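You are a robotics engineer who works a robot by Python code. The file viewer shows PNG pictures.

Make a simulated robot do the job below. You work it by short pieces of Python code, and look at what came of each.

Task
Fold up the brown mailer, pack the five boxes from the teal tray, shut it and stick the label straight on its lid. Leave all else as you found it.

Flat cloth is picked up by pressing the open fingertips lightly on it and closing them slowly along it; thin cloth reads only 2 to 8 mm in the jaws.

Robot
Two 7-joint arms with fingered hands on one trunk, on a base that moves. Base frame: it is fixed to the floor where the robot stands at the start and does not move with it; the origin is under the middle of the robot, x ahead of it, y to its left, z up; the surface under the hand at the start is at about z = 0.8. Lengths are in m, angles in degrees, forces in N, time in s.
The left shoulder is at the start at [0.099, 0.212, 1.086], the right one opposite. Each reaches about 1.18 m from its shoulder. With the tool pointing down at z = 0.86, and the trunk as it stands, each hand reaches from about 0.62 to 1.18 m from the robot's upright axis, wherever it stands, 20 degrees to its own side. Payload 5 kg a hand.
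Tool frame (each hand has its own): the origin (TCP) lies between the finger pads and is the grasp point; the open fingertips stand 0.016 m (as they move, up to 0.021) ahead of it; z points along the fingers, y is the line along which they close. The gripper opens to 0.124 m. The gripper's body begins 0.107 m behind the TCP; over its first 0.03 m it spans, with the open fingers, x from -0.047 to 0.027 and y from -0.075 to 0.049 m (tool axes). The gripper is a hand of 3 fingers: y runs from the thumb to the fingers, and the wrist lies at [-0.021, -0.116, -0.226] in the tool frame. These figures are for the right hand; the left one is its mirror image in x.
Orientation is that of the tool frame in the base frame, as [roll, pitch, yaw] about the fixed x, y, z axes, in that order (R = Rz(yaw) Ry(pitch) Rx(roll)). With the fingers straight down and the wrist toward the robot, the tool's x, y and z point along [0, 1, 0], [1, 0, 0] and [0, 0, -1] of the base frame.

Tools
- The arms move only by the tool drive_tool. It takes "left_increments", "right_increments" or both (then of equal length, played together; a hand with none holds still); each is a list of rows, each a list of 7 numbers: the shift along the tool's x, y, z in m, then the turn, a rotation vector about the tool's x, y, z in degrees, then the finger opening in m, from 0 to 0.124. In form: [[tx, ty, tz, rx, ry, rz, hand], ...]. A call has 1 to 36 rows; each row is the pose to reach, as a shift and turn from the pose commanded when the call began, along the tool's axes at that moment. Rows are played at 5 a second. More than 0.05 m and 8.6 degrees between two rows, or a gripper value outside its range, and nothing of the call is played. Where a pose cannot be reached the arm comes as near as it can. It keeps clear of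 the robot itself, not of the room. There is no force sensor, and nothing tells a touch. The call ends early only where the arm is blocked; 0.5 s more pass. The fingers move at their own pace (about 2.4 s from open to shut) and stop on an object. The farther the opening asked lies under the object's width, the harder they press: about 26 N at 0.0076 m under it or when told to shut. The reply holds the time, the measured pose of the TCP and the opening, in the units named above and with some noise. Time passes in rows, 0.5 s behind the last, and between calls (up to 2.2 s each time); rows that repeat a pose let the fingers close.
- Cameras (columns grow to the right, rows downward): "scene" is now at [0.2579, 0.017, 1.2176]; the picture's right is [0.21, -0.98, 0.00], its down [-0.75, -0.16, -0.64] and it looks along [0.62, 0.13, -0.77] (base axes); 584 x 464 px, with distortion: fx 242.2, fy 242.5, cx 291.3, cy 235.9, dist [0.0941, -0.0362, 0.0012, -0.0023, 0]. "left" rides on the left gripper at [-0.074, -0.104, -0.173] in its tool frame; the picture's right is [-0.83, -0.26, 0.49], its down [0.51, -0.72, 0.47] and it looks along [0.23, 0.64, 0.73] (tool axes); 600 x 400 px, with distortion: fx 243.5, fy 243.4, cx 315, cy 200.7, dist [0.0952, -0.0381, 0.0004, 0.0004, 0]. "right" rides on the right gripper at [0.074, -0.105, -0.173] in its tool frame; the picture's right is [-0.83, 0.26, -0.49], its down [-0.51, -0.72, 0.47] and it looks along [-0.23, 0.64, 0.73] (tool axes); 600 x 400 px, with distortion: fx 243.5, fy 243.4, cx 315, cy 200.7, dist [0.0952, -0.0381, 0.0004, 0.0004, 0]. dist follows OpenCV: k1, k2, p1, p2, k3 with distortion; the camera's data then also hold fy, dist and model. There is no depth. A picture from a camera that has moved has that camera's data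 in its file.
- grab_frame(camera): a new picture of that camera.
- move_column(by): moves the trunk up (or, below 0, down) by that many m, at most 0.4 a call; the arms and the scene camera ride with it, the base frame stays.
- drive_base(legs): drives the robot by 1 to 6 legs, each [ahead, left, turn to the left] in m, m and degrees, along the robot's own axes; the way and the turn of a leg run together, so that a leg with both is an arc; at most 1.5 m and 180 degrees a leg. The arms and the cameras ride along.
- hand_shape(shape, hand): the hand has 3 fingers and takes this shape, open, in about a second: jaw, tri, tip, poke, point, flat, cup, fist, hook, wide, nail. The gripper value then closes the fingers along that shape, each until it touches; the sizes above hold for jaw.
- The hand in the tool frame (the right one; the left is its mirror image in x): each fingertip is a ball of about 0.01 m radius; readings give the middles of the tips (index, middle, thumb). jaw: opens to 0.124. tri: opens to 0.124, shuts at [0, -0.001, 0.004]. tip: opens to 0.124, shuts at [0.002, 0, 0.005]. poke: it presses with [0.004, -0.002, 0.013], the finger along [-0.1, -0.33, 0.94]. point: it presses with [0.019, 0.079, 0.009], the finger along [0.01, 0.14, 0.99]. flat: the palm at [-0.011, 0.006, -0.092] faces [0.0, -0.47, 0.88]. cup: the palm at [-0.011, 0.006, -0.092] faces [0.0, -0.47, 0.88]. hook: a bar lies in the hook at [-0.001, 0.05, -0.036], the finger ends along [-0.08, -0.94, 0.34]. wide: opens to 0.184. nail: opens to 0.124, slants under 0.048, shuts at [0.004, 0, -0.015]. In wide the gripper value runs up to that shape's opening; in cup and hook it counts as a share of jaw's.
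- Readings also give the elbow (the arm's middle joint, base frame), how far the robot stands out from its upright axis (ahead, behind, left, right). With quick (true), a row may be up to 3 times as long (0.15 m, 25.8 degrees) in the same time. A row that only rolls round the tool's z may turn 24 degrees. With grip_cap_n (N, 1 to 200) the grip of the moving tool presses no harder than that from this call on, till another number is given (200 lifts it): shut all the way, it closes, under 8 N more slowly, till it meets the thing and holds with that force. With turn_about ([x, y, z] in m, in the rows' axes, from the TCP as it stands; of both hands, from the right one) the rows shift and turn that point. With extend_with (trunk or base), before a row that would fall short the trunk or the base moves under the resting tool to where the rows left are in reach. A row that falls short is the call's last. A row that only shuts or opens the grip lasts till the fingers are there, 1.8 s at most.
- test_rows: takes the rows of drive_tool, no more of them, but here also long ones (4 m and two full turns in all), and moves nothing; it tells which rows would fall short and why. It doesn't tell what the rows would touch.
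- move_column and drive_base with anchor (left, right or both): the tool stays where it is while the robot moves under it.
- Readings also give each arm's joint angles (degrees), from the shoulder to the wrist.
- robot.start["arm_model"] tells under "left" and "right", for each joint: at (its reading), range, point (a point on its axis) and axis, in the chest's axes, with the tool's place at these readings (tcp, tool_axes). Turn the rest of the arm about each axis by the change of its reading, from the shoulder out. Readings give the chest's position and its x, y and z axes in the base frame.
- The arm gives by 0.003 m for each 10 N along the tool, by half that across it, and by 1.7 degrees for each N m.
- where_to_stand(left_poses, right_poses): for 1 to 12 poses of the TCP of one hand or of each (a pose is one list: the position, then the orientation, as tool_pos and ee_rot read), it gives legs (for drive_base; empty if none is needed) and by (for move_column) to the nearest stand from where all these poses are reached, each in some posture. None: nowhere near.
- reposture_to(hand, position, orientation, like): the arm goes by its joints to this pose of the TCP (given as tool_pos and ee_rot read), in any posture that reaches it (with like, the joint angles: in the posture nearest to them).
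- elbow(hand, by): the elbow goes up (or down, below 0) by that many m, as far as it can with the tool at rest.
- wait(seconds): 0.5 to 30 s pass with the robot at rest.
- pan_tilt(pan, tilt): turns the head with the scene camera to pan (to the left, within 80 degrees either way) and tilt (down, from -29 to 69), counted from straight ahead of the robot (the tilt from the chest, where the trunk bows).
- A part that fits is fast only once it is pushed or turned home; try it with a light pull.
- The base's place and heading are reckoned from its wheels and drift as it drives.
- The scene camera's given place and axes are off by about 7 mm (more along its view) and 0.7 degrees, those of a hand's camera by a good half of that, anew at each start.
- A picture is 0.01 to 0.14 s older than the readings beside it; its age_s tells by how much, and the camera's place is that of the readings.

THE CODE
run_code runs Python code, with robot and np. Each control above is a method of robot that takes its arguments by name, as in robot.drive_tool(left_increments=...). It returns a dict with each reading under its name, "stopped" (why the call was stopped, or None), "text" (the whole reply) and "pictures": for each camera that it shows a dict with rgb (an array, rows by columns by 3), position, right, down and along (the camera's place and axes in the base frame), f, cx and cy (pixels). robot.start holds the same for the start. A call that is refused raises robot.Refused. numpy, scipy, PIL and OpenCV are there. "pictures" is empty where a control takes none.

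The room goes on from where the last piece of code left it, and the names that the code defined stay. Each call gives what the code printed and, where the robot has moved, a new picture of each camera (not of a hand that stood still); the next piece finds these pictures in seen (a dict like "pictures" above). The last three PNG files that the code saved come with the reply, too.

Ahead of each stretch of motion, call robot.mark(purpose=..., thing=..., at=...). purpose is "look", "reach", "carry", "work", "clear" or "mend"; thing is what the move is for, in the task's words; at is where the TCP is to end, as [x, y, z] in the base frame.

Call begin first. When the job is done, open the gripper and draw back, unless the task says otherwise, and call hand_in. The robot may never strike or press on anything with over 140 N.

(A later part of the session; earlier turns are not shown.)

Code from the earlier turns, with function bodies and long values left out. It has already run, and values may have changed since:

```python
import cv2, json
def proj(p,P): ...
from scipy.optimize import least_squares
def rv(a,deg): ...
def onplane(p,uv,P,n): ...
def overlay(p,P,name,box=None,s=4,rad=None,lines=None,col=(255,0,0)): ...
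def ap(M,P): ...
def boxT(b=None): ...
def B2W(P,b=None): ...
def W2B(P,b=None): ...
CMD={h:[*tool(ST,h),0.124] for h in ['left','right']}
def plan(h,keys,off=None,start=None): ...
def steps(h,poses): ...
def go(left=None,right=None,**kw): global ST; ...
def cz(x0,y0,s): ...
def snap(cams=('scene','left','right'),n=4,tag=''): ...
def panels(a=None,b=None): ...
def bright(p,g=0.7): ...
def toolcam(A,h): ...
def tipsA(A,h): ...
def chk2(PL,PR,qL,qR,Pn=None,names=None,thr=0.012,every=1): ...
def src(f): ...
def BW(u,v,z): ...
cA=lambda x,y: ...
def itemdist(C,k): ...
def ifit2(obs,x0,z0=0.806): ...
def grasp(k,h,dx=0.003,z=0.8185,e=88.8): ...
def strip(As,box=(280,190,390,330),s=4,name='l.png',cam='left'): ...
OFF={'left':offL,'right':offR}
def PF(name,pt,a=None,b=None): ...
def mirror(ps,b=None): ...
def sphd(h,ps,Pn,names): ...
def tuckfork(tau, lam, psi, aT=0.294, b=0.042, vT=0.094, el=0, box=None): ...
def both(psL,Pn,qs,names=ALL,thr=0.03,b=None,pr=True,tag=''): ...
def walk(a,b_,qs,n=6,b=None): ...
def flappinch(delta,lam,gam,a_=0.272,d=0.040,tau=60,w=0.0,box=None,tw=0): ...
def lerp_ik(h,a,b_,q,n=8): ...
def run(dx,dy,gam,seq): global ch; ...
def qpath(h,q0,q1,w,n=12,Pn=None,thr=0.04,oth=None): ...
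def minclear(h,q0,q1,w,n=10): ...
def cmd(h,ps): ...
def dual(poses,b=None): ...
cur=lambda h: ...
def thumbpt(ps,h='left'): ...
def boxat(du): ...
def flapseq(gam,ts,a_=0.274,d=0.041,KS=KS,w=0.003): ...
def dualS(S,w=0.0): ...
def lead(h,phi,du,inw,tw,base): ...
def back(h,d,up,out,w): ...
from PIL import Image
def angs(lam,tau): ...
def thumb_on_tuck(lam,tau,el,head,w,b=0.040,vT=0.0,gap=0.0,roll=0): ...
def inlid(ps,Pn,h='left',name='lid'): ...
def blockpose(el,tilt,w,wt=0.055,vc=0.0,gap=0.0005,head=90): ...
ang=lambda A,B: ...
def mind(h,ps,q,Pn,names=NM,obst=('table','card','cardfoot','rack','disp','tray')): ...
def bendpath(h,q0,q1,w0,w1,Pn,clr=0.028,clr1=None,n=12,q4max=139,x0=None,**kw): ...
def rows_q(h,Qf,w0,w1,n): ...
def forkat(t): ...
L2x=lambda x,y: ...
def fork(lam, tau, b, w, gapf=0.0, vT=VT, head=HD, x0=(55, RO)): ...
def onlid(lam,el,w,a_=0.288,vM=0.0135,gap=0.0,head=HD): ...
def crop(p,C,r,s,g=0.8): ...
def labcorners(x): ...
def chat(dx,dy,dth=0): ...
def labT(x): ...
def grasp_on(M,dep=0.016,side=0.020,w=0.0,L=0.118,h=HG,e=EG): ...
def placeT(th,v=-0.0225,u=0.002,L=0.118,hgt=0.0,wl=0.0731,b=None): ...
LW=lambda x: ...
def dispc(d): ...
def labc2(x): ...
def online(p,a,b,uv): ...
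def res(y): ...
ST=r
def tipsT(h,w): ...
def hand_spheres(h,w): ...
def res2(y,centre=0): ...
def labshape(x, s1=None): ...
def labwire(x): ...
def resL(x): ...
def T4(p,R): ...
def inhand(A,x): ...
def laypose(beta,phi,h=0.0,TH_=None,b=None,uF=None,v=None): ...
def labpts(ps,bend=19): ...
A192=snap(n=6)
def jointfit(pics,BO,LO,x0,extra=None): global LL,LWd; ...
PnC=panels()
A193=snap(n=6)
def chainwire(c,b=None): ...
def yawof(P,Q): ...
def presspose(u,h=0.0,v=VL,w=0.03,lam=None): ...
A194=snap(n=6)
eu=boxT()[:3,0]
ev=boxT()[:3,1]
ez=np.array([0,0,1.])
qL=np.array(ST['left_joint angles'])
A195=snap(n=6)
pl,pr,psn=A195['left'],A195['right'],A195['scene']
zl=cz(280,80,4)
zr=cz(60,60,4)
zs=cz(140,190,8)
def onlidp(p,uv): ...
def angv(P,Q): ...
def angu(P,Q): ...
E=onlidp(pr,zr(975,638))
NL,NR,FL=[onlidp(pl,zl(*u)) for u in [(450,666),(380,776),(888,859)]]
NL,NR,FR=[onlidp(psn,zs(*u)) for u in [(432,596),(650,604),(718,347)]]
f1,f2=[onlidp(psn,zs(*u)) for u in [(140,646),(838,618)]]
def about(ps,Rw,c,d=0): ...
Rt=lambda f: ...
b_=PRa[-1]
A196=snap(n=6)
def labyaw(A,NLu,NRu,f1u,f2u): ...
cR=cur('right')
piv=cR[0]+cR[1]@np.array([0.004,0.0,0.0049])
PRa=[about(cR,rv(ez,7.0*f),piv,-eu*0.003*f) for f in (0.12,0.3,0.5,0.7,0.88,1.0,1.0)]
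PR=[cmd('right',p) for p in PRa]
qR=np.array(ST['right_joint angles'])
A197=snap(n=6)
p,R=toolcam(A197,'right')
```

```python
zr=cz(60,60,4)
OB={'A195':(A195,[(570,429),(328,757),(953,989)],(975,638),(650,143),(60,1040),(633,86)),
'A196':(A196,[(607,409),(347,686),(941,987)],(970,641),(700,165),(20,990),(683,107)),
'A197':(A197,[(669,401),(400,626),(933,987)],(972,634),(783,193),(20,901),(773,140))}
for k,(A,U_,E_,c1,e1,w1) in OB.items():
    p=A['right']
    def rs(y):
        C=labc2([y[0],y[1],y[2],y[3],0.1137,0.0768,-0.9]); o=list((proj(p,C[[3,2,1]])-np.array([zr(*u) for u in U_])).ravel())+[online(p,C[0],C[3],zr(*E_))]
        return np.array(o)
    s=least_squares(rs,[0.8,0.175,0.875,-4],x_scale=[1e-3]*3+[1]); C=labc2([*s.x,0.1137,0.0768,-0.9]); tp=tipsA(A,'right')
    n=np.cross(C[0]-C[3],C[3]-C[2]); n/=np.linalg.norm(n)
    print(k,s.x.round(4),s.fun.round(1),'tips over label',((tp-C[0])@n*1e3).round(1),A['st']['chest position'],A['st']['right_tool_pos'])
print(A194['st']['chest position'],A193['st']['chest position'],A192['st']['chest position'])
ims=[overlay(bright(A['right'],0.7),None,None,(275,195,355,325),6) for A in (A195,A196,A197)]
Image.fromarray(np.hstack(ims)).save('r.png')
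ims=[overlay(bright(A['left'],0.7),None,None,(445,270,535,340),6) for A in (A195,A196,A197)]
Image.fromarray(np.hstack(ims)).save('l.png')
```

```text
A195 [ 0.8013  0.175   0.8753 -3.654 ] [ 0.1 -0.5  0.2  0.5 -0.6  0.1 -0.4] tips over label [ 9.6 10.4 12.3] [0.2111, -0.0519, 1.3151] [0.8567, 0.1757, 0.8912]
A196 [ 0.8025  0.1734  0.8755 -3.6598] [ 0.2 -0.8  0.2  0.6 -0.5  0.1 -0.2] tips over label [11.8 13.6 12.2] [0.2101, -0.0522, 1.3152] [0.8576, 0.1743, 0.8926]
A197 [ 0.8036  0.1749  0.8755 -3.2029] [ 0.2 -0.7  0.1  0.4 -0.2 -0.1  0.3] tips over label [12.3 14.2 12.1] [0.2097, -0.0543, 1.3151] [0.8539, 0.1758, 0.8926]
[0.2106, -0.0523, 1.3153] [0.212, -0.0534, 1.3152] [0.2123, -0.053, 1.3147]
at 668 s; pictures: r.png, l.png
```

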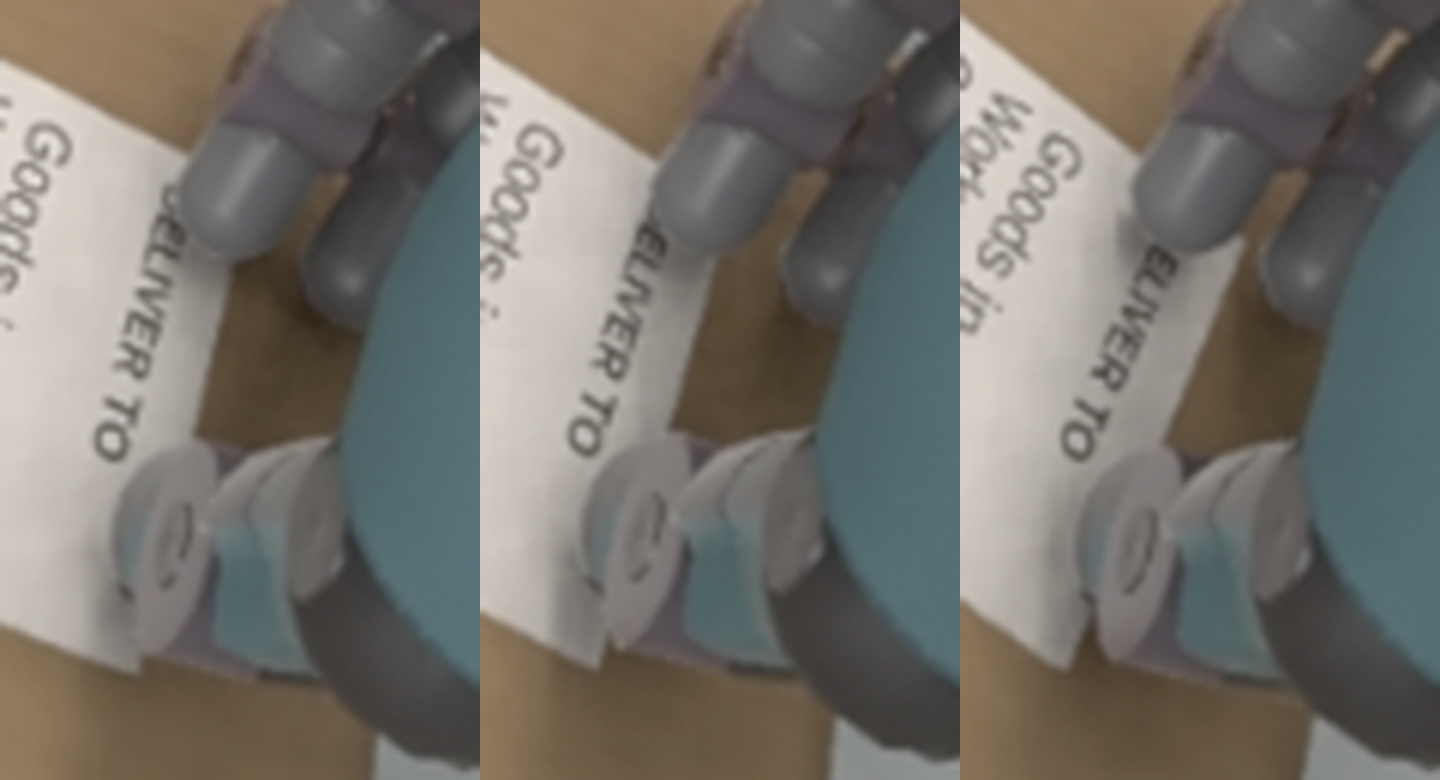

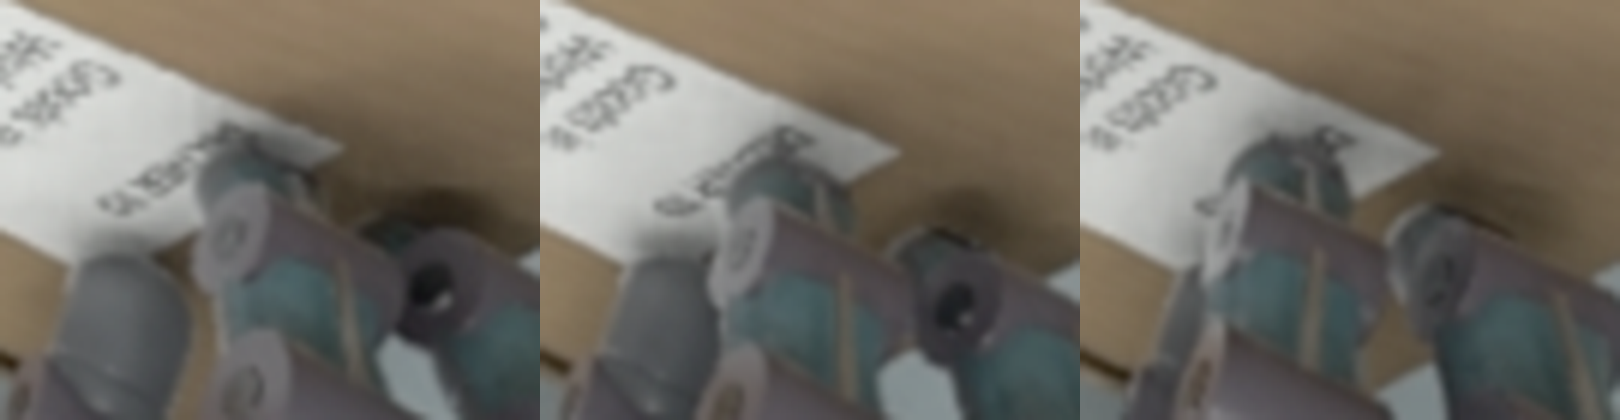

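```python
from scipy.ndimage import map_coordinates
def rectify(p,res=0.00025,U=(-0.1,0.1),Vv=(-0.14,0.14),dz=0):
    M=panels()['lid'][0]; n=M[:3,2]; P0=ap(M,np.array([0.2,0,-0.003-dz]))
    us=np.arange(U[1],U[0],-res); vs=np.arange(Vv[1],Vv[0],-res); G_=np.stack(np.meshgrid(us,vs,indexing='ij'),-1).reshape(-1,2)
    X=B2W(np.c_[G_,np.zeros(len(G_))]); X[:,2]=P0[2]-((X[:,0]-P0[0])*n[0]+(X[:,1]-P0[1])*n[1])/n[2]
    uv=proj(p,X).astype(np.float32).reshape(len(us),len(vs),2)
    return cv2.remap(p['rgb'].astype(np.float32),uv[...,0],uv[...,1],cv2.INTER_CUBIC),us,vs
def edgefit(R_,us,vs,kind,c0,rng,sign,half=0.008,slope0=0,ch_=2):
    g=R_[...,ch_] if ch_ is not None else R_.mean(-1); g=cv2.GaussianBlur(g,(0,0),2); pts=[]
    for t in np.arange(rng[0],rng[1],0.001):
        c=c0+slope0*(t-np.mean(rng)); ss=np.arange(c-half,c+half,0.0001)
        uu,vv=(ss,np.full_like(ss,t)) if kind=='u' else (np.full_like(ss,t),ss)
        pr_=map_coordinates(g,[(us[0]-uu)/(us[0]-us[1]),(vs[0]-vv)/(vs[0]-vs[1])],order=1); d=np.gradient(pr_)*sign; i=np.argmax(d); w_=np.maximum(d-0.5*d[i],0)*(np.abs(ss-ss[i])<0.002)
        pts.append((t,(ss*w_).sum()/w_.sum()))
    pts=np.array(pts); s=least_squares(lambda x:(pts[:,1]-x[0]-x[1]*(pts[:,0]-np.mean(rng)))*1e3,[c0,0],loss='soft_l1',f_scale=0.2,x_scale=[1e-3,1e-2])
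    a=np.degrees(np.arctan(s.x[1]))*(-1 if kind=='u' else 1); return round(a,2),round(s.x[0],4),round(float(np.median(np.abs(s.fun))),2)
A198=snap(n=12)
out=[]
for nm,p in (('right',A198['right']),('left',A198['left']),('scene',A198['scene']),('right196',A196['right']),('right195',A195['right'])):
    R_,us,vs=rectify(p); out.append(np.clip(R_,0,255).astype(np.uint8)[::2,::2])
    print(nm,'near',edgefit(R_,us,vs,'u',-0.063,(-0.047,0.019),1,slope0=0.088),'left',edgefit(R_,us,vs,'v',0.021,(-0.054,0.012),-1,slope0=-0.088),'right',edgefit(R_,us,vs,'v',-0.056,(-0.06,0.02),1,slope0=-0.088),
      '| lid front',edgefit(R_,us,vs,'u',-0.075,(-0.1,0.1),1,half=0.005,ch_=0))
Image.fromarray(np.hstack(out[:3])).save('r.png')
```

```text
right near (np.float64(-5.01), np.float64(-0.061), 0.02) left (np.float64(-4.54), np.float64(0.0213), 0.03) right (np.float64(-4.83), np.float64(-0.0554), 0.03) | lid front (np.float64(-0.01), np.float64(-0.0725), 0.04)
left near (np.float64(-5.21), np.float64(-0.0646), 0.03) left (np.float64(-6.16), np.float64(0.0212), 0.13) right (np.float64(-6.44), np.float64(-0.0561), 0.16) | lid front (np.float64(-0.25), np.float64(-0.0761), 0.11)
scene near (np.float64(-4.73), np.float64(-0.064), 0.15) left (np.float64(-5.24), np.float64(0.0217), 0.22) right (np.float64(-4.48), np.float64(-0.0552), 0.31) | lid front (np.float64(0.19), np.float64(-0.077), 0.3)
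right196 near (np.float64(-5.06), np.float64(-0.0619), 0.02) left (np.float64(-4.62), np.float64(0.0196), 0.04) right (np.float64(-4.93), np.float64(-0.0568), 0.03) | lid front (np.float64(-0.08), np.float64(-0.0736), 0.04)
right195 near (np.float64(-5.1), np.float64(-0.0635), 0.02) left (np.float64(-4.87), np.float64(0.0213), 0.06) right (np.float64(-4.96), np.float64(-0.0556), 0.04) | lid front (np.float64(-0.11), np.float64(-0.075), 0.03)
at 668 s; pictures: r.png
```

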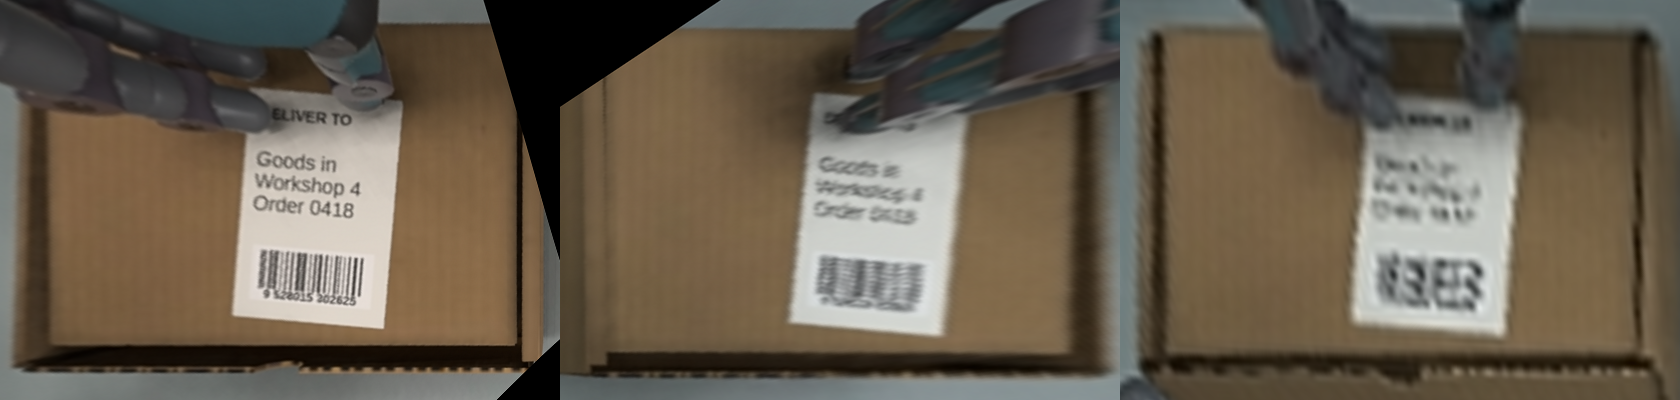

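```python
offR=np.array([0.001,0.0,0.0095]); OFF['right']=offR
cR=cur('right'); t0_=W2B(np.array(ST['right_fingertips'])@cR[1].T+cR[0]); print(t0_.round(4))
mid=(t0_[0]+t0_[2])/2; d=np.array([0.036,-0.0212,mid[2]])-mid; dW=boxT()[:3,:3]@d
R2=rv(eu,-0.6)@cR[1]
PRa=[[cR[0]+ez*0.004+dW*0.1,cR[1],0.036],[cR[0]+ez*0.006+dW*0.55,R2,0.041],[cR[0]+ez*0.004+dW,R2,0.041],[cR[0]+ez*0.001+dW,R2,0.041],[cR[0]-ez*0.002+dW,R2,0.041],[cR[0]-ez*0.0025+dW,R2,0.041]]
PR=[cmd('right',p) for p in PRa]
robot.mark(purpose='mend',thing='label',at=[float(v) for v in PRa[-1][0]])
r=go(None,PR)
qR=np.array(ST['right_joint angles'])
A199=snap(n=6)
p,R=toolcam(A199,'right'); print(((p-CMD['right'][0])*1e3).round(1),W2B(tipsA(A199,'right')).round(4).tolist(),ST['right_fingertips'])
def labmeas(A,cams=('right','scene'),c=(-0.063,0.021,-0.056),sl=0.088):
    out=[]
    for nm in cams:
        R_,us,vs=rectify(A[nm]); out.append(np.clip(R_,0,255).astype(np.uint8))
        n_=edgefit(R_,us,vs,'u',c[0],(-0.047,0.012),1,slope0=sl); f_=edgefit(R_,us,vs,'u',-0.075,(-0.1,0.1),1,half=0.005,ch_=0)
        print(nm,'rel',round(n_[0]-f_[0],2),'near',[float(v) for v in n_],'left',[float(v) for v in edgefit(R_,us,vs,'v',c[1],(-0.054,0.005),-1,slope0=-sl)],'front',[float(v) for v in f_])
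    return out
o=labmeas(A199); Image.fromarray(o[0]).save('r.png')
overlay(bright(A199['left'],0.75),None,'l.png',(360,220,560,380),6,lines=None)
```

```text
[[ 0.0375  0.0045  0.0844]
 [ 0.0613  0.0058  0.0868]
 [ 0.0493 -0.0449  0.0846]]
left pos [0.6829 0.2853 0.9548] err mm [-1.4 -5.2 -0.1] rot err [-0.2  0.1 -0. ] w 0.0292 tip q [ 69.  89. -71. 116. -55.  60. -34.] elb [0.28 0.63 1.29]
right pos [0.8505 0.1715 0.8922] err mm [ 4.6 -2.4 12.8] rot err [-0.5 -0.2 -0.5] w 0.0417 jaw q [ 114.    9. -120.   85.  -61.   24.  139.] elb [ 0.71 -0.32  1.32]
t 670.0 stopped None
["right joints allow a turn about the tool's z of: [20.0, -360.0]"]
[ 3.  -4.  11.7] [[0.031, 0.0055, 0.0826], [0.0566, 0.0065, 0.086], [0.045, -0.0585, 0.0835]] [[0.0094, 0.0301, 0.0061], [-0.0164, 0.03, 0.0053], [-0.0019, -0.0344, 0.0036]]
right rel -4.99 near [-4.95, -0.0634, 0.02] left [-4.56, 0.0197, 0.04] front [0.04, -0.0748, 0.03]
scene rel -5.77 near [-5.64, -0.0645, 0.27] left [-5.04, 0.0218, 0.29] front [0.13, -0.077, 0.26]
at 670 s; pictures: scene, right, r.png, l.png
```

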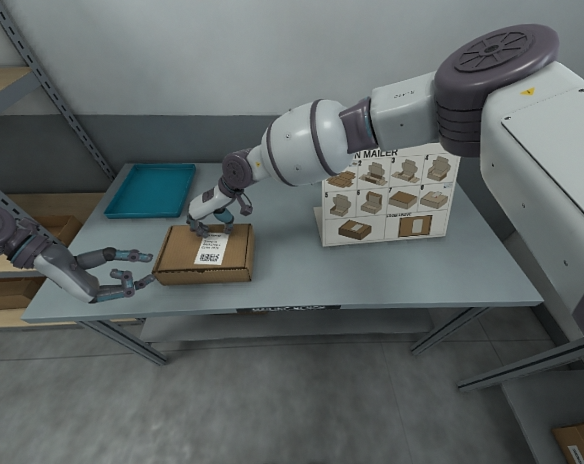

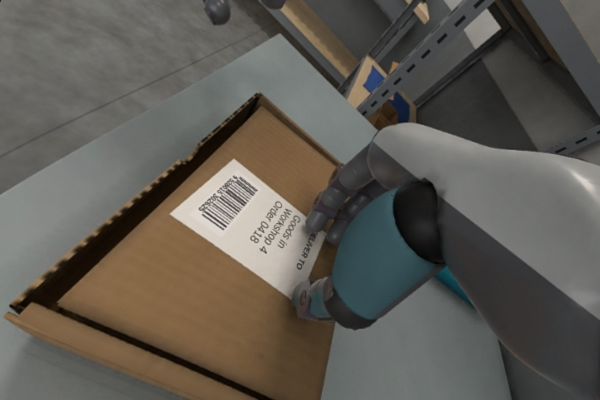

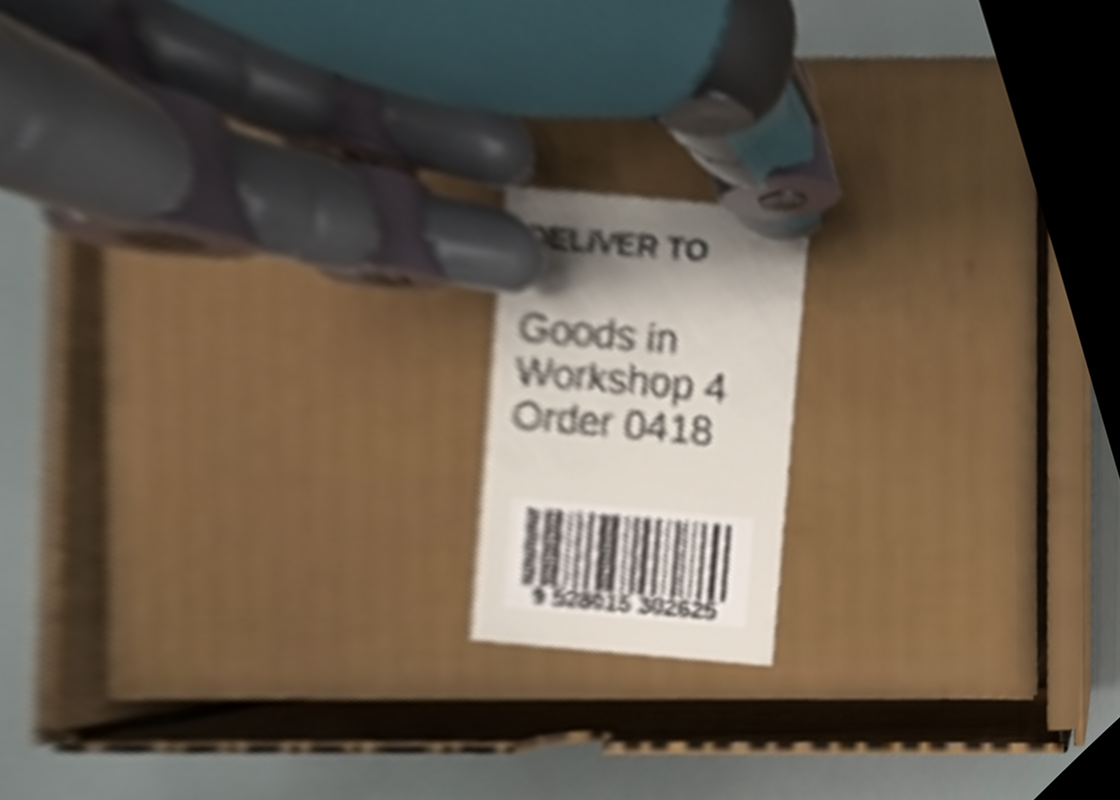

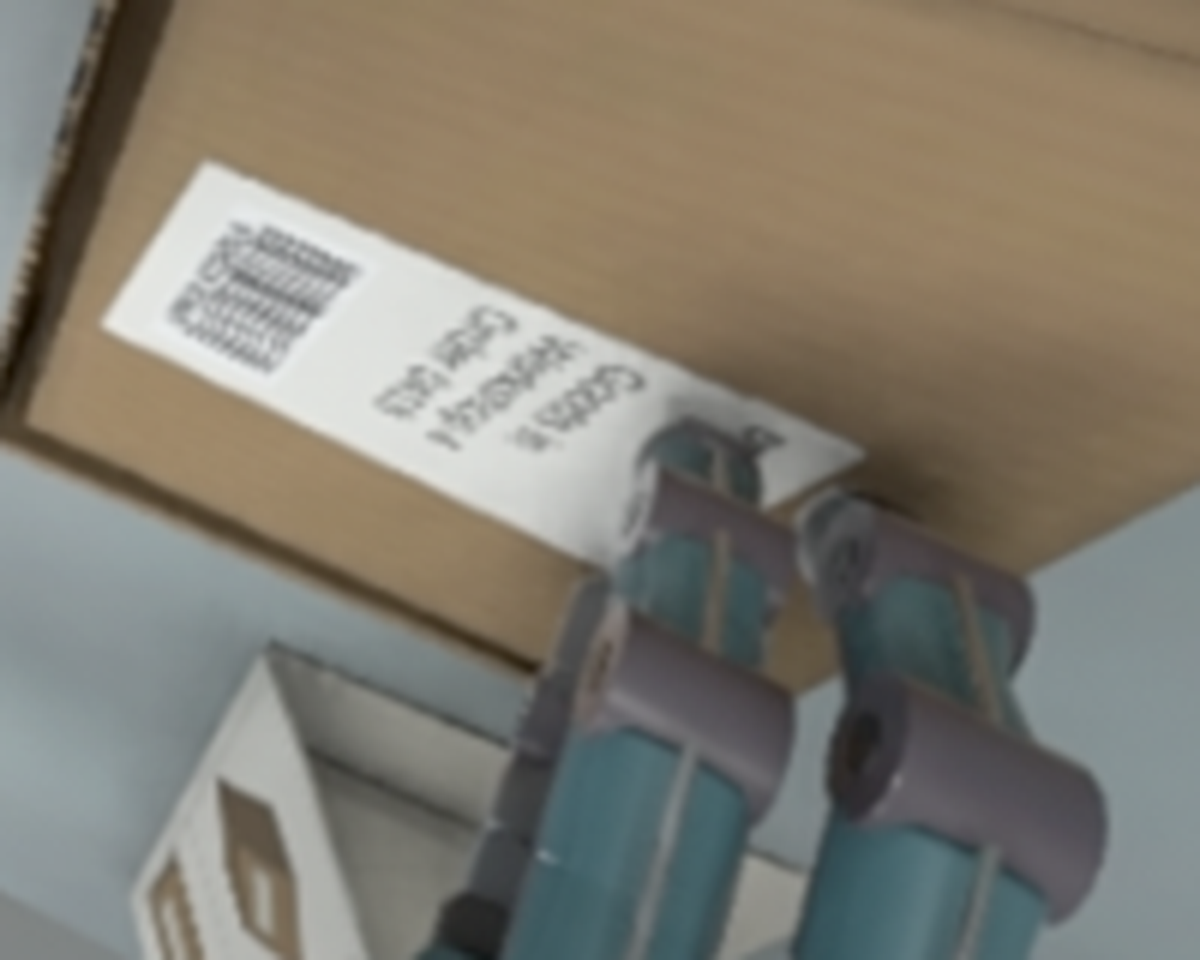

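```python
cR=cur('right'); piv=cR[0]+cR[1]@np.array([0.0,-0.028,0.004])
PRa=[about(cR,rv(ez,8.0*f),piv,eu*0.002*f) for f in (0.12,0.3,0.5,0.7,0.88,1.0,1.0)]
PR=[cmd('right',p) for p in PRa]
r=go(None,PR)
qR=np.array(ST['right_joint angles'])
A200=snap(n=6)
p,R=toolcam(A200,'right'); print(((p-CMD['right'][0])*1e3).round(1),W2B(tipsA(A200,'right')).round(4).tolist(),ST['right_fingertips'])
o=labmeas(A200); Image.fromarray(o[0]).save('r.png')
overlay(bright(A200['left'],0.75),None,'l.png',(360,220,560,380),6,lines=None)
```

```text
left pos [0.6827 0.2852 0.9553] err mm [-1.6 -5.3  0.4] rot err [-0.2 -0.1  0. ] w 0.0292 tip q [ 69.  89. -71. 116. -55.  60. -34.] elb [0.28 0.63 1.29]
right pos [0.8466 0.1691 0.893 ] err mm [ 2.5 -4.2 13.6] rot err [-0.7  0.1 -0.4] w 0.0411 jaw q [ 110.   10. -114.   82.  -58.   33.  127.] elb [ 0.71 -0.32  1.29]
t 672.0 stopped None
["right joints allow a turn about the tool's z of: [30.0, -360.0]"]
[ 2.3 -5.2 13. ] [[0.0244, 0.0021, 0.0838], [0.0496, 0.0066, 0.0872], [0.0431, -0.058, 0.0844]] [[0.0094, 0.0301, 0.0061], [-0.0164, 0.03, 0.0053], [0.0019, -0.0323, 0.0038]]
right rel -4.96 near [-4.97, -0.0632, 0.03] left [-4.38, 0.0215, 0.03] front [-0.01, -0.0744, 0.03]
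scene rel -6.01 near [-5.91, -0.0648, 0.23] left [-4.06, 0.0224, 0.26] front [0.1, -0.0772, 0.29]
at 672 s; pictures: scene, right, r.png, l.png
```

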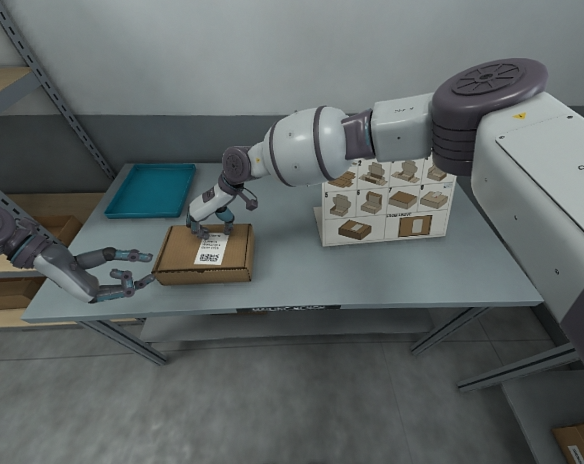

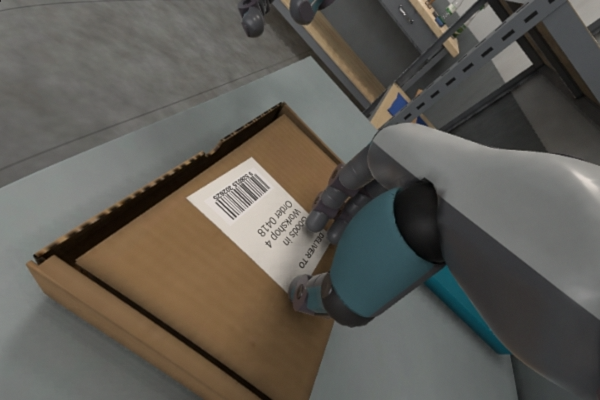

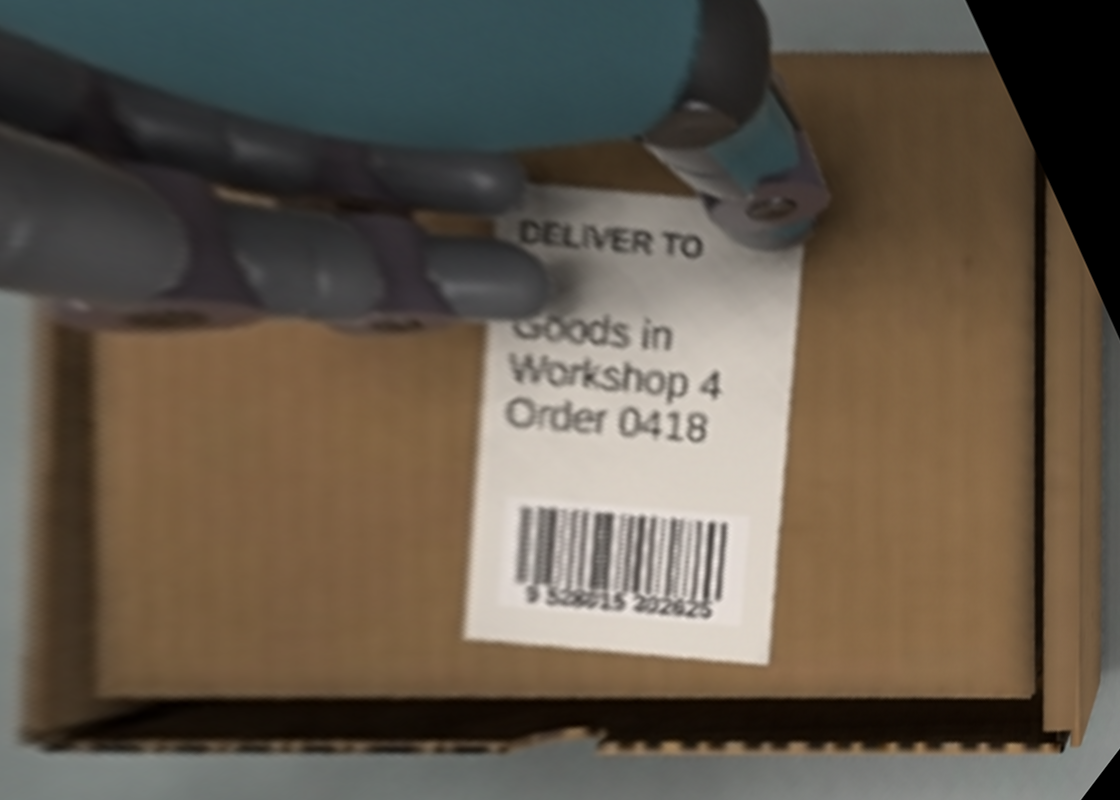

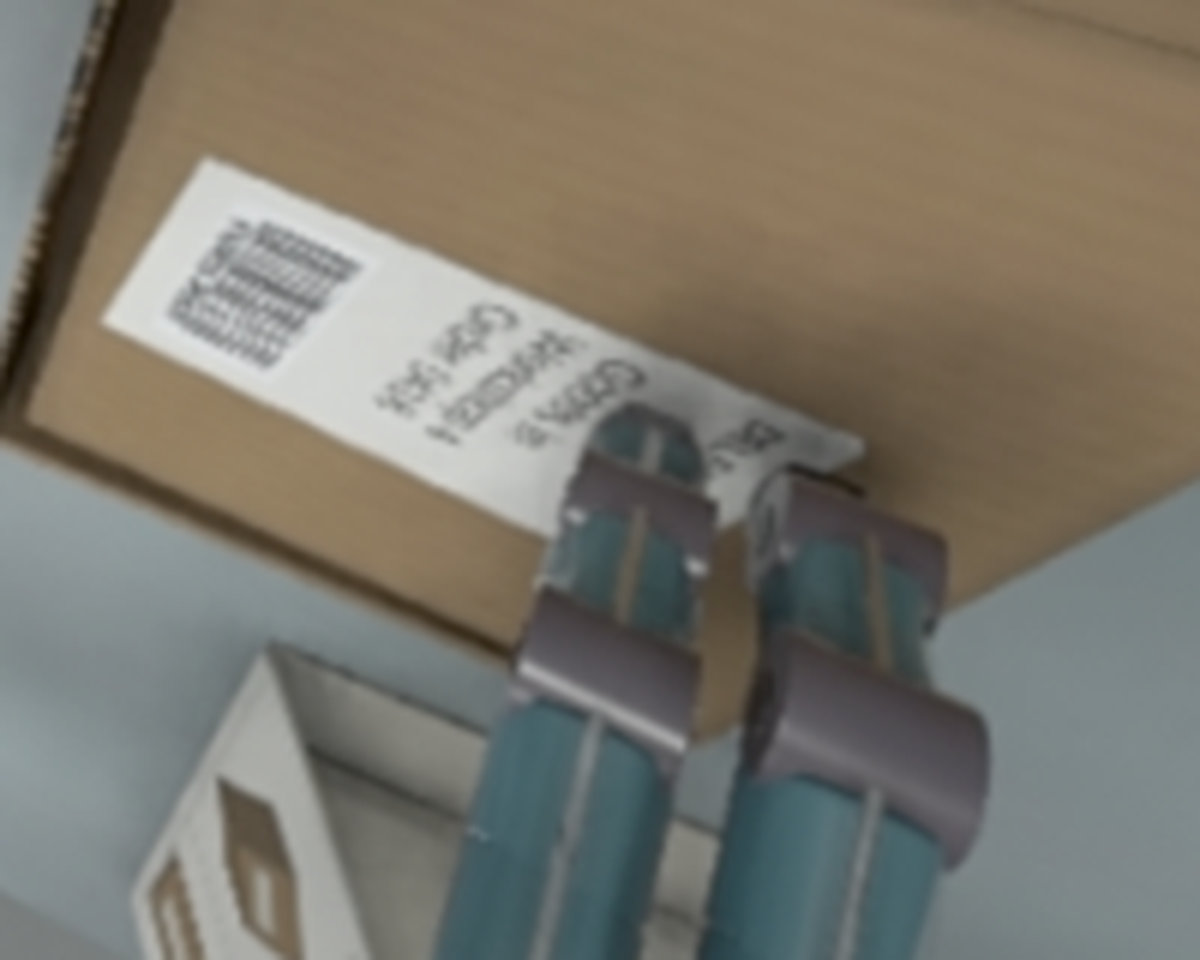

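```python
offR=np.array([0.002,-0.002,0.0065]); OFF['right']=offR; offL=np.array([-0.0016,-0.005,0.0]); OFF['left']=offL
cR=cur('right'); cL=cur('left')
TR=np.array([[0.0086,0.0240,0.0052],[-0.0158,0.0242,0.005],[0.0,-0.0258,0.003]])
R3=rv(eu,-1.3)@rv(ez,-23)@cR[1]
def rpose(u,v,wz,R,w=0.03):
    t=TR@R.T; return [B2W(np.array([u,v,wz]))-(t[0]+t[2])/2,R,w]
D0=rpose(0.036,-0.024,0.0835-0.0055,R3); print(W2B(TR@R3.T+D0[0]).round(4))
PRa=plan('right',[(2,cR[0]+ez*0.013,None,0.041),(4,D0[0]+ez*0.014,R3,0.03),(4,D0[0],R3,0.03)],start=cR)
RL=rv(ev,22)@cL[1]; print(RL[:,2],np.degrees(np.arcsin(-RL[2,2])))
LP=[B2W(np.array([-0.02,0.088,0.0715+0.0105-0.0055]))-RL@tipsT('left',0.012)[0],RL,0.012]
PLa=plan('left',[(6,LP[0]+ez*0.028-eu*0.012,RL,0.012),(4,LP[0],RL,0.012)],start=cL)
PL=[cmd('left',p) for p in PLa]; PR=[cmd('right',p) for p in PRa]; print(steps('left',PL),steps('right',PR))
q1,q2=chk2(PL,PR,qL,qR,Pn=PnC,names=['lid','F','sL'],thr=0.04)
```

```text
[[ 0.0371  0.0013  0.0772]
 [ 0.0608 -0.0036  0.0799]
 [ 0.0349 -0.0493  0.0788]]
[ 0.2438 -0.8539 -0.4599] 27.378207983077647
(np.float64(0.025433723999473253), np.float64(5.691177011028175)) (np.float64(0.008603455502841473), np.float64(7.932778923776857))
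0 L [ 71  84 -71 111 -55  67 -29] 0.0 {} R [ 109   11 -113   82  -58   33  126] 0.0 {'in-lid': 5, 'mi-lid': 7, 'th-lid': 3}
1 L [ 73  79 -70 105 -54  73 -26] 0.0 {} R [ 110   11 -113   83  -58   33  127] 0.0 {'in-lid': 10, 'mi-lid': 12, 'th-lid': 8}
2 L [ 74  75 -71 100 -54  78 -23] 0.0 {'in-F': 38, 'in-sL': 40} R [ 112   11 -116   84  -59   29  132] 0.0 {'in-lid': 10, 'mi-lid': 12, 'th-lid': 8}
3 L [ 75  72 -71  96 -53  81 -21] 0.0 {'in-lid': 35, 'in-F': 36, 'in-sL': 35} R [ 118    8 -124   87  -60   20  144] 0.0 {'in-lid': 9, 'mi-lid': 11, 'th-lid': 8}
4 L [ 76  70 -71  92 -53  84 -21] 0.0 {'in-lid': 30, 'in-F': 34, 'in-sL': 31} R [ 125    2 -135   90  -57    9  156] 0.0 {'in-lid': 9, 'mi-lid': 11, 'th-lid': 9}
5 L [ 76  68 -72  90 -53  85 -21] 0.0 {'in-lid': 24, 'in-F': 32, 'in-sL': 25, 'th-lid': 40} R [ 129   -1 -140   91  -54    4  161] 0.0 {'in-lid': 9, 'mi-lid': 11, 'th-lid': 9}
6 L [ 76  68 -72  89 -53  85 -21] 0.0 {'in-lid': 17, 'in-F': 28, 'in-sL': 18, 'mi-lid': 38, 'mi-F': 38, 'mi-sL': 35, 'th-lid': 33} R [ 129   -1 -140   91  -54    4  161] 0.0 {'in-lid': 8, 'mi-lid': 10, 'th-lid': 8}
7 L [ 76  67 -72  88 -54  85 -22] 0.0 {'in-lid': 10, 'in-F': 26, 'in-sL': 11, 'mi-lid': 31, 'mi-F': 32, 'mi-sL': 28, 'th-lid': 26, 'th-sL': 38} R [ 129   -1 -140   91  -54    3  161] 0.0 {'in-lid': 5, 'mi-lid': 7, 'th-lid': 5}
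8 L [ 76  66 -72  87 -54  85 -22] 0.0 {'in-lid': 3, 'in-F': 24, 'in-sL': 4, 'mi-lid': 24, 'mi-F': 27, 'mi-sL': 21, 'th-lid': 19, 'th-sL': 32} R [ 128   -2 -140   90  -54    3  161] 0.0 {'in-lid': 0, 'mi-lid': 2, 'th-lid': 0}
9 L [ 75  66 -72  87 -54  84 -23] 0.0 {'in-lid': -4, 'in-F': 21, 'in-sL': -3, 'mi-lid': 16, 'mi-F': 22, 'mi-sL': 14, 'th-lid': 12, 'th-sL': 25} R [ 128   -2 -141   90  -54    3  161] 0.0 {'in-lid': -5, 'mi-lid': -3, 'th-lid': -5}
at 672 s; pictures: none, as the robot has not moved
```

```python
R3=rv(eu,-0.6)@rv(ez,-11)@cR[1]
D0=rpose(0.035,-0.025,0.0835-0.0055,R3); print(W2B(TR@R3.T+D0[0]).round(4))
PRa=[cR]*2+plan('right',[(2,cR[0]+ez*0.013,None,0.041),(3,D0[0]+ez*0.014,R3,0.03),(3,D0[0],R3,0.03)],start=cR)+[D0]
PLa=plan('left',[(7,LP[0]+ez*0.026-eu*0.010,RL,0.012),(4,LP[0],RL,0.012)],start=cL)
PL=[cmd('left',p) for p in PLa]; PR=[cmd('right',p) for p in PRa]; print(steps('left',PL),steps('right',PR))
q1,q2=chk2(PL,PR,qL,qR,Pn=PnC,names=['lid'],thr=0.04,every=5)
assert q2[5]>12
robot.mark(purpose='mend',thing='label',at=[float(v) for v in D0[0]])
r=go(PL,PR)
qL=np.array(ST['left_joint angles']); qR=np.array(ST['right_joint angles'])
A201=snap(n=6)
for h in ('left','right'):
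    p,R=toolcam(A201,h); print(h,((p-CMD[h][0])*1e3).round(1),W2B(tipsA(A201,h)).round(4).tolist(),ST[h+'_fingertips'])
o=labmeas(A201,cams=('right',)); Image.fromarray(o[0]).save('r.png')
overlay(bright(A201['left'],0.75),None,'l.png',(250,150,600,400),4,lines=None)
```

```text
[[ 0.0308 -0.0001  0.0775]
 [ 0.0551  0.0001  0.0801]
 [ 0.0392 -0.0499  0.0785]]
(np.float64(0.022759284363859704), np.float64(4.984110913172349)) (np.float64(0.008694195092005197), np.float64(5.307285004211082))
0 L [ 71  84 -71 111 -55  66 -30] 0.0 {} R [ 109   11 -113   82  -58   32  126] 0.0 {'in-lid': -3, 'mi-lid': -1, 'th-lid': -5}
5 L [ 76  69 -71  91 -53  84 -21] 0.0 {'in-lid': 28} R [ 115   10 -120   86  -60   24  139] 0.0 {'in-lid': 10, 'mi-lid': 12, 'th-lid': 8}
10 L [ 75  66 -72  87 -54  84 -23] 0.0 {'in-lid': -4, 'mi-lid': 16, 'th-lid': 12} R [ 116    9 -123   86  -61   20  144] 0.0 {'in-lid': -5, 'mi-lid': -3, 'th-lid': -5}
left pos [0.7983 0.284  0.8925] err mm [-1.1 -5.1  1.6] rot err [-0.2 -0.2 -0.3] w 0.013 tip q [ 77.  66. -73.  86. -53.  85. -24.] elb [0.43 0.58 1.19]
right pos [0.8475 0.1732 0.8925] err mm [ 2.9  1.2 13.8] rot err [ 0.   0.1 -0.4] w 0.0311 jaw q [ 116.    8. -122.   86.  -63.   21.  146.] elb [ 0.7  -0.31  1.33]
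t 674.7 stopped None
["left joints allow a turn about the tool's z of: [280.0, -220.0]", "right joints allow a turn about the tool's z of: [10.0, -360.0]"]
left [-1.4 -3.9  3. ] [[-0.0172, 0.0888, 0.0802], [-0.0222, 0.1337, 0.1288], [0.0078, 0.0888, 0.0979]] [[-0.0024, 0.0139, 0.0055], [0.0133, -0.0038, -0.0565], [0.0002, -0.0165, 0.003]]
right [ 1.8 -0.5 11.7] [[0.0297, 0.0023, 0.0832], [0.0552, 0.0012, 0.0861], [0.0397, -0.0462, 0.0847]] [[0.0097, 0.0248, 0.0046], [-0.016, 0.024, 0.0042], [-0.0009, -0.0236, 0.0022]]
right rel -4.99 near [-4.91, -0.0629, 0.02] left [-4.55, 0.0227, 0.03] front [0.08, -0.0742, 0.05]
at 675 s; pictures: scene, right, left, r.png, l.png
```

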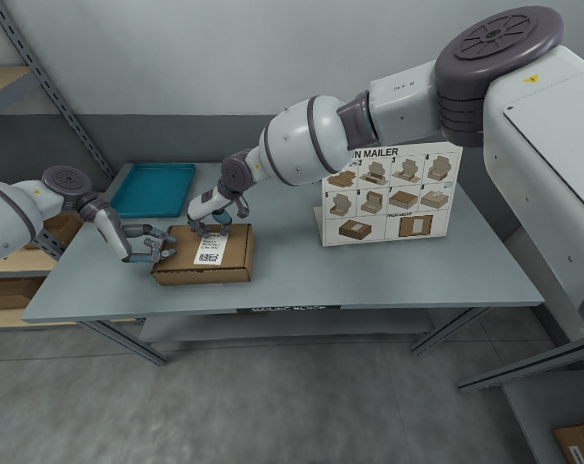

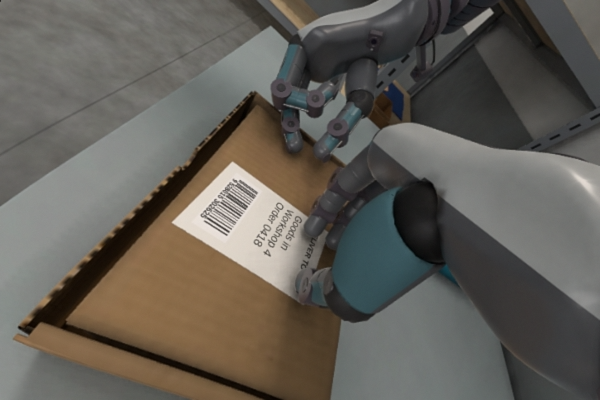

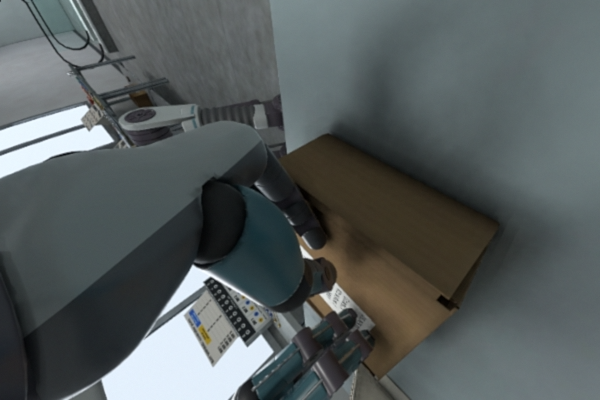

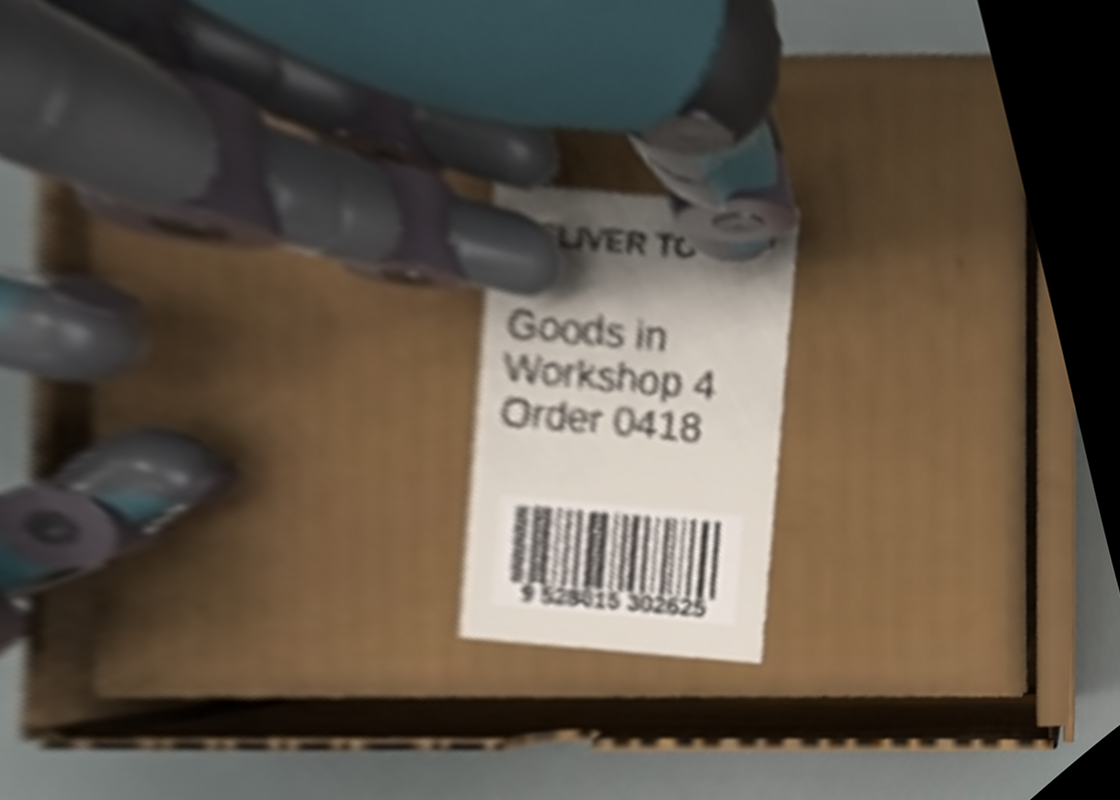

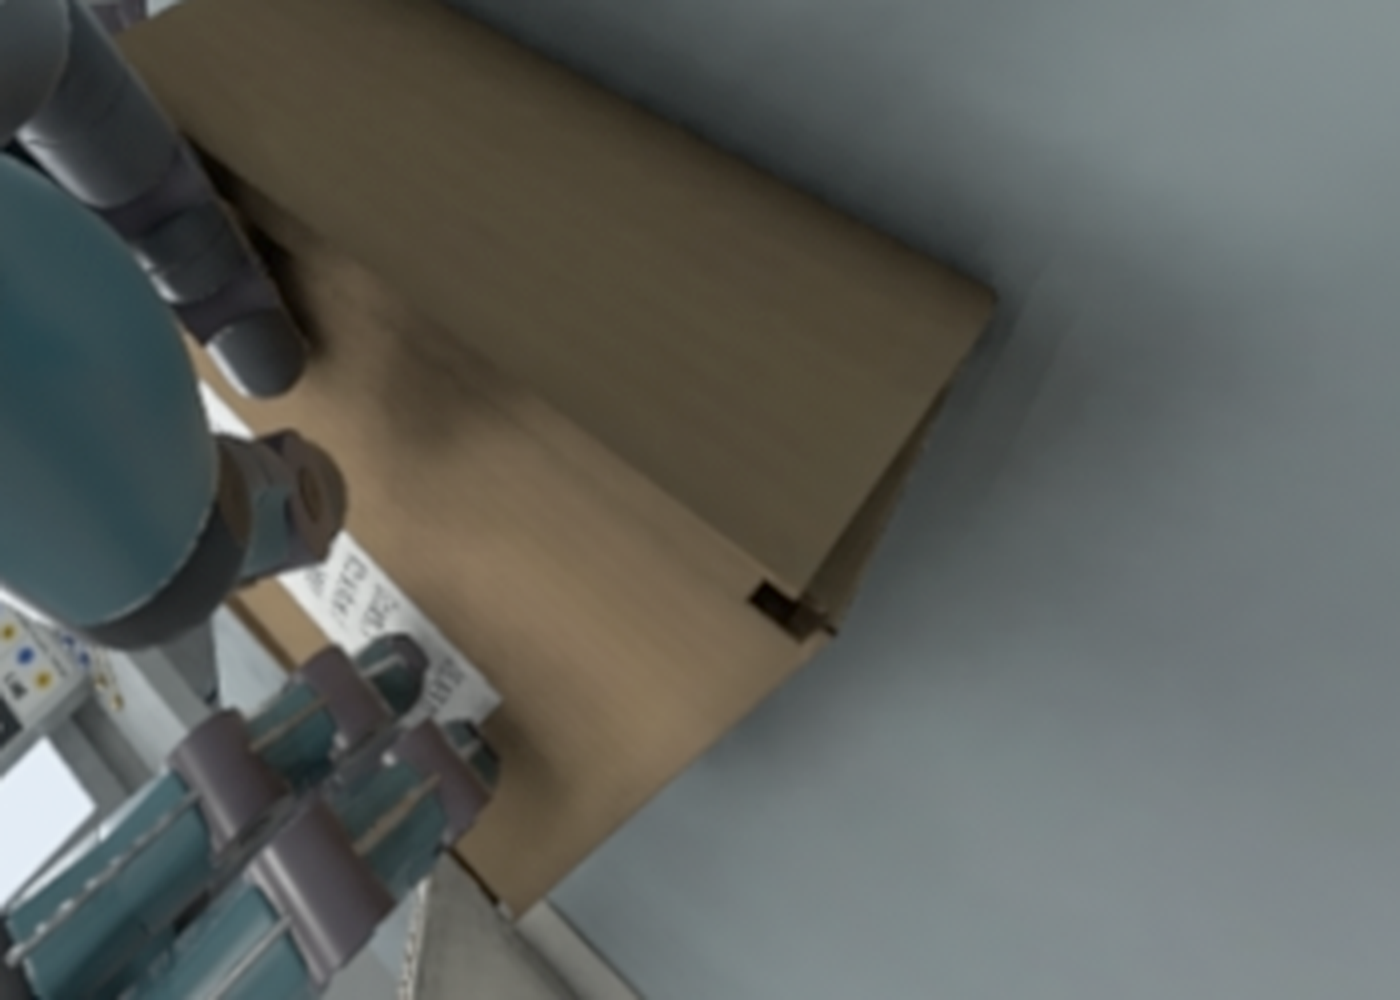

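```python
cR=cur('right'); cL=cur('left'); piv=cR[0]+cR[1]@np.array([0.004,0.0,0.004])
PRa=[cR]+[about(cR,rv(ez,5.5*f),piv,ev*0.014*f) for f in (0.1,0.25,0.42,0.6,0.77,0.92,1.0,1.0)]
PLa=[[cL[0]-ez*0.0025,cL[1],cL[2]]]
r=go([cmd('left',p) for p in PLa],[cmd('right',p) for p in PRa])
qL=np.array(ST['left_joint angles']); qR=np.array(ST['right_joint angles'])
A202=snap(n=6)
for h in ('left','right'):
    p,R=toolcam(A202,h); print(h,((p-CMD[h][0])*1e3).round(1),W2B(tipsA(A202,h)).round(4).tolist(),ST[h+'_fingertips'])
o=labmeas(A202,cams=('right','scene')); Image.fromarray(o[0]).save('r.png')
overlay(bright(A202['left'],0.75),None,'l.png',(250,150,600,400),4,lines=None)
overlay(bright(A202['scene'],0.9),None,'s.png',(140,190,280,300),8,lines=None)
```

```text
left pos [0.7982 0.2839 0.8934] err mm [-1.2 -5.2  5. ] rot err [-0.2 -0.2 -0.1] w 0.0133 tip q [ 76.  66. -73.  86. -53.  85. -24.] elb [0.43 0.58 1.19]
right pos [0.8458 0.1835 0.8918] err mm [ 1.5 -2.8 13.1] rot err [-0.6  0.3 -0.5] w 0.0309 jaw q [ 113.    8. -117.   83.  -61.   28.  137.] elb [ 0.71 -0.31  1.31]
t 677.1 stopped None
["left joints allow a turn about the tool's z of: [280.0, -220.0]", "right joints allow a turn about the tool's z of: [20.0, -360.0]"]
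left [-2.5 -3.9  6.2] [[-0.0195, 0.0896, 0.0801], [-0.0234, 0.1339, 0.1293], [0.0067, 0.0889, 0.0985]] [[-0.0029, 0.0153, 0.0049], [0.0133, -0.0038, -0.0565], [0.0002, -0.0165, 0.003]]
right [ 0.7 -3.4 12.4] [[0.0262, 0.0128, 0.0836], [0.0517, 0.0141, 0.0864], [0.0405, -0.038, 0.0834]] [[0.0097, 0.0248, 0.0046], [-0.016, 0.024, 0.0042], [-0.0002, -0.027, 0.0043]]
right rel -4.98 near [-4.9, -0.0633, 0.02] left [-4.53, 0.0233, 0.03] front [0.08, -0.0744, 0.04]
scene rel -5.45 near [-5.15, -0.0649, 0.28] left [-3.41, 0.0237, 0.21] front [0.3, -0.0775, 0.26]
at 677 s; pictures: scene, right, r.png, l.png, s.png
```

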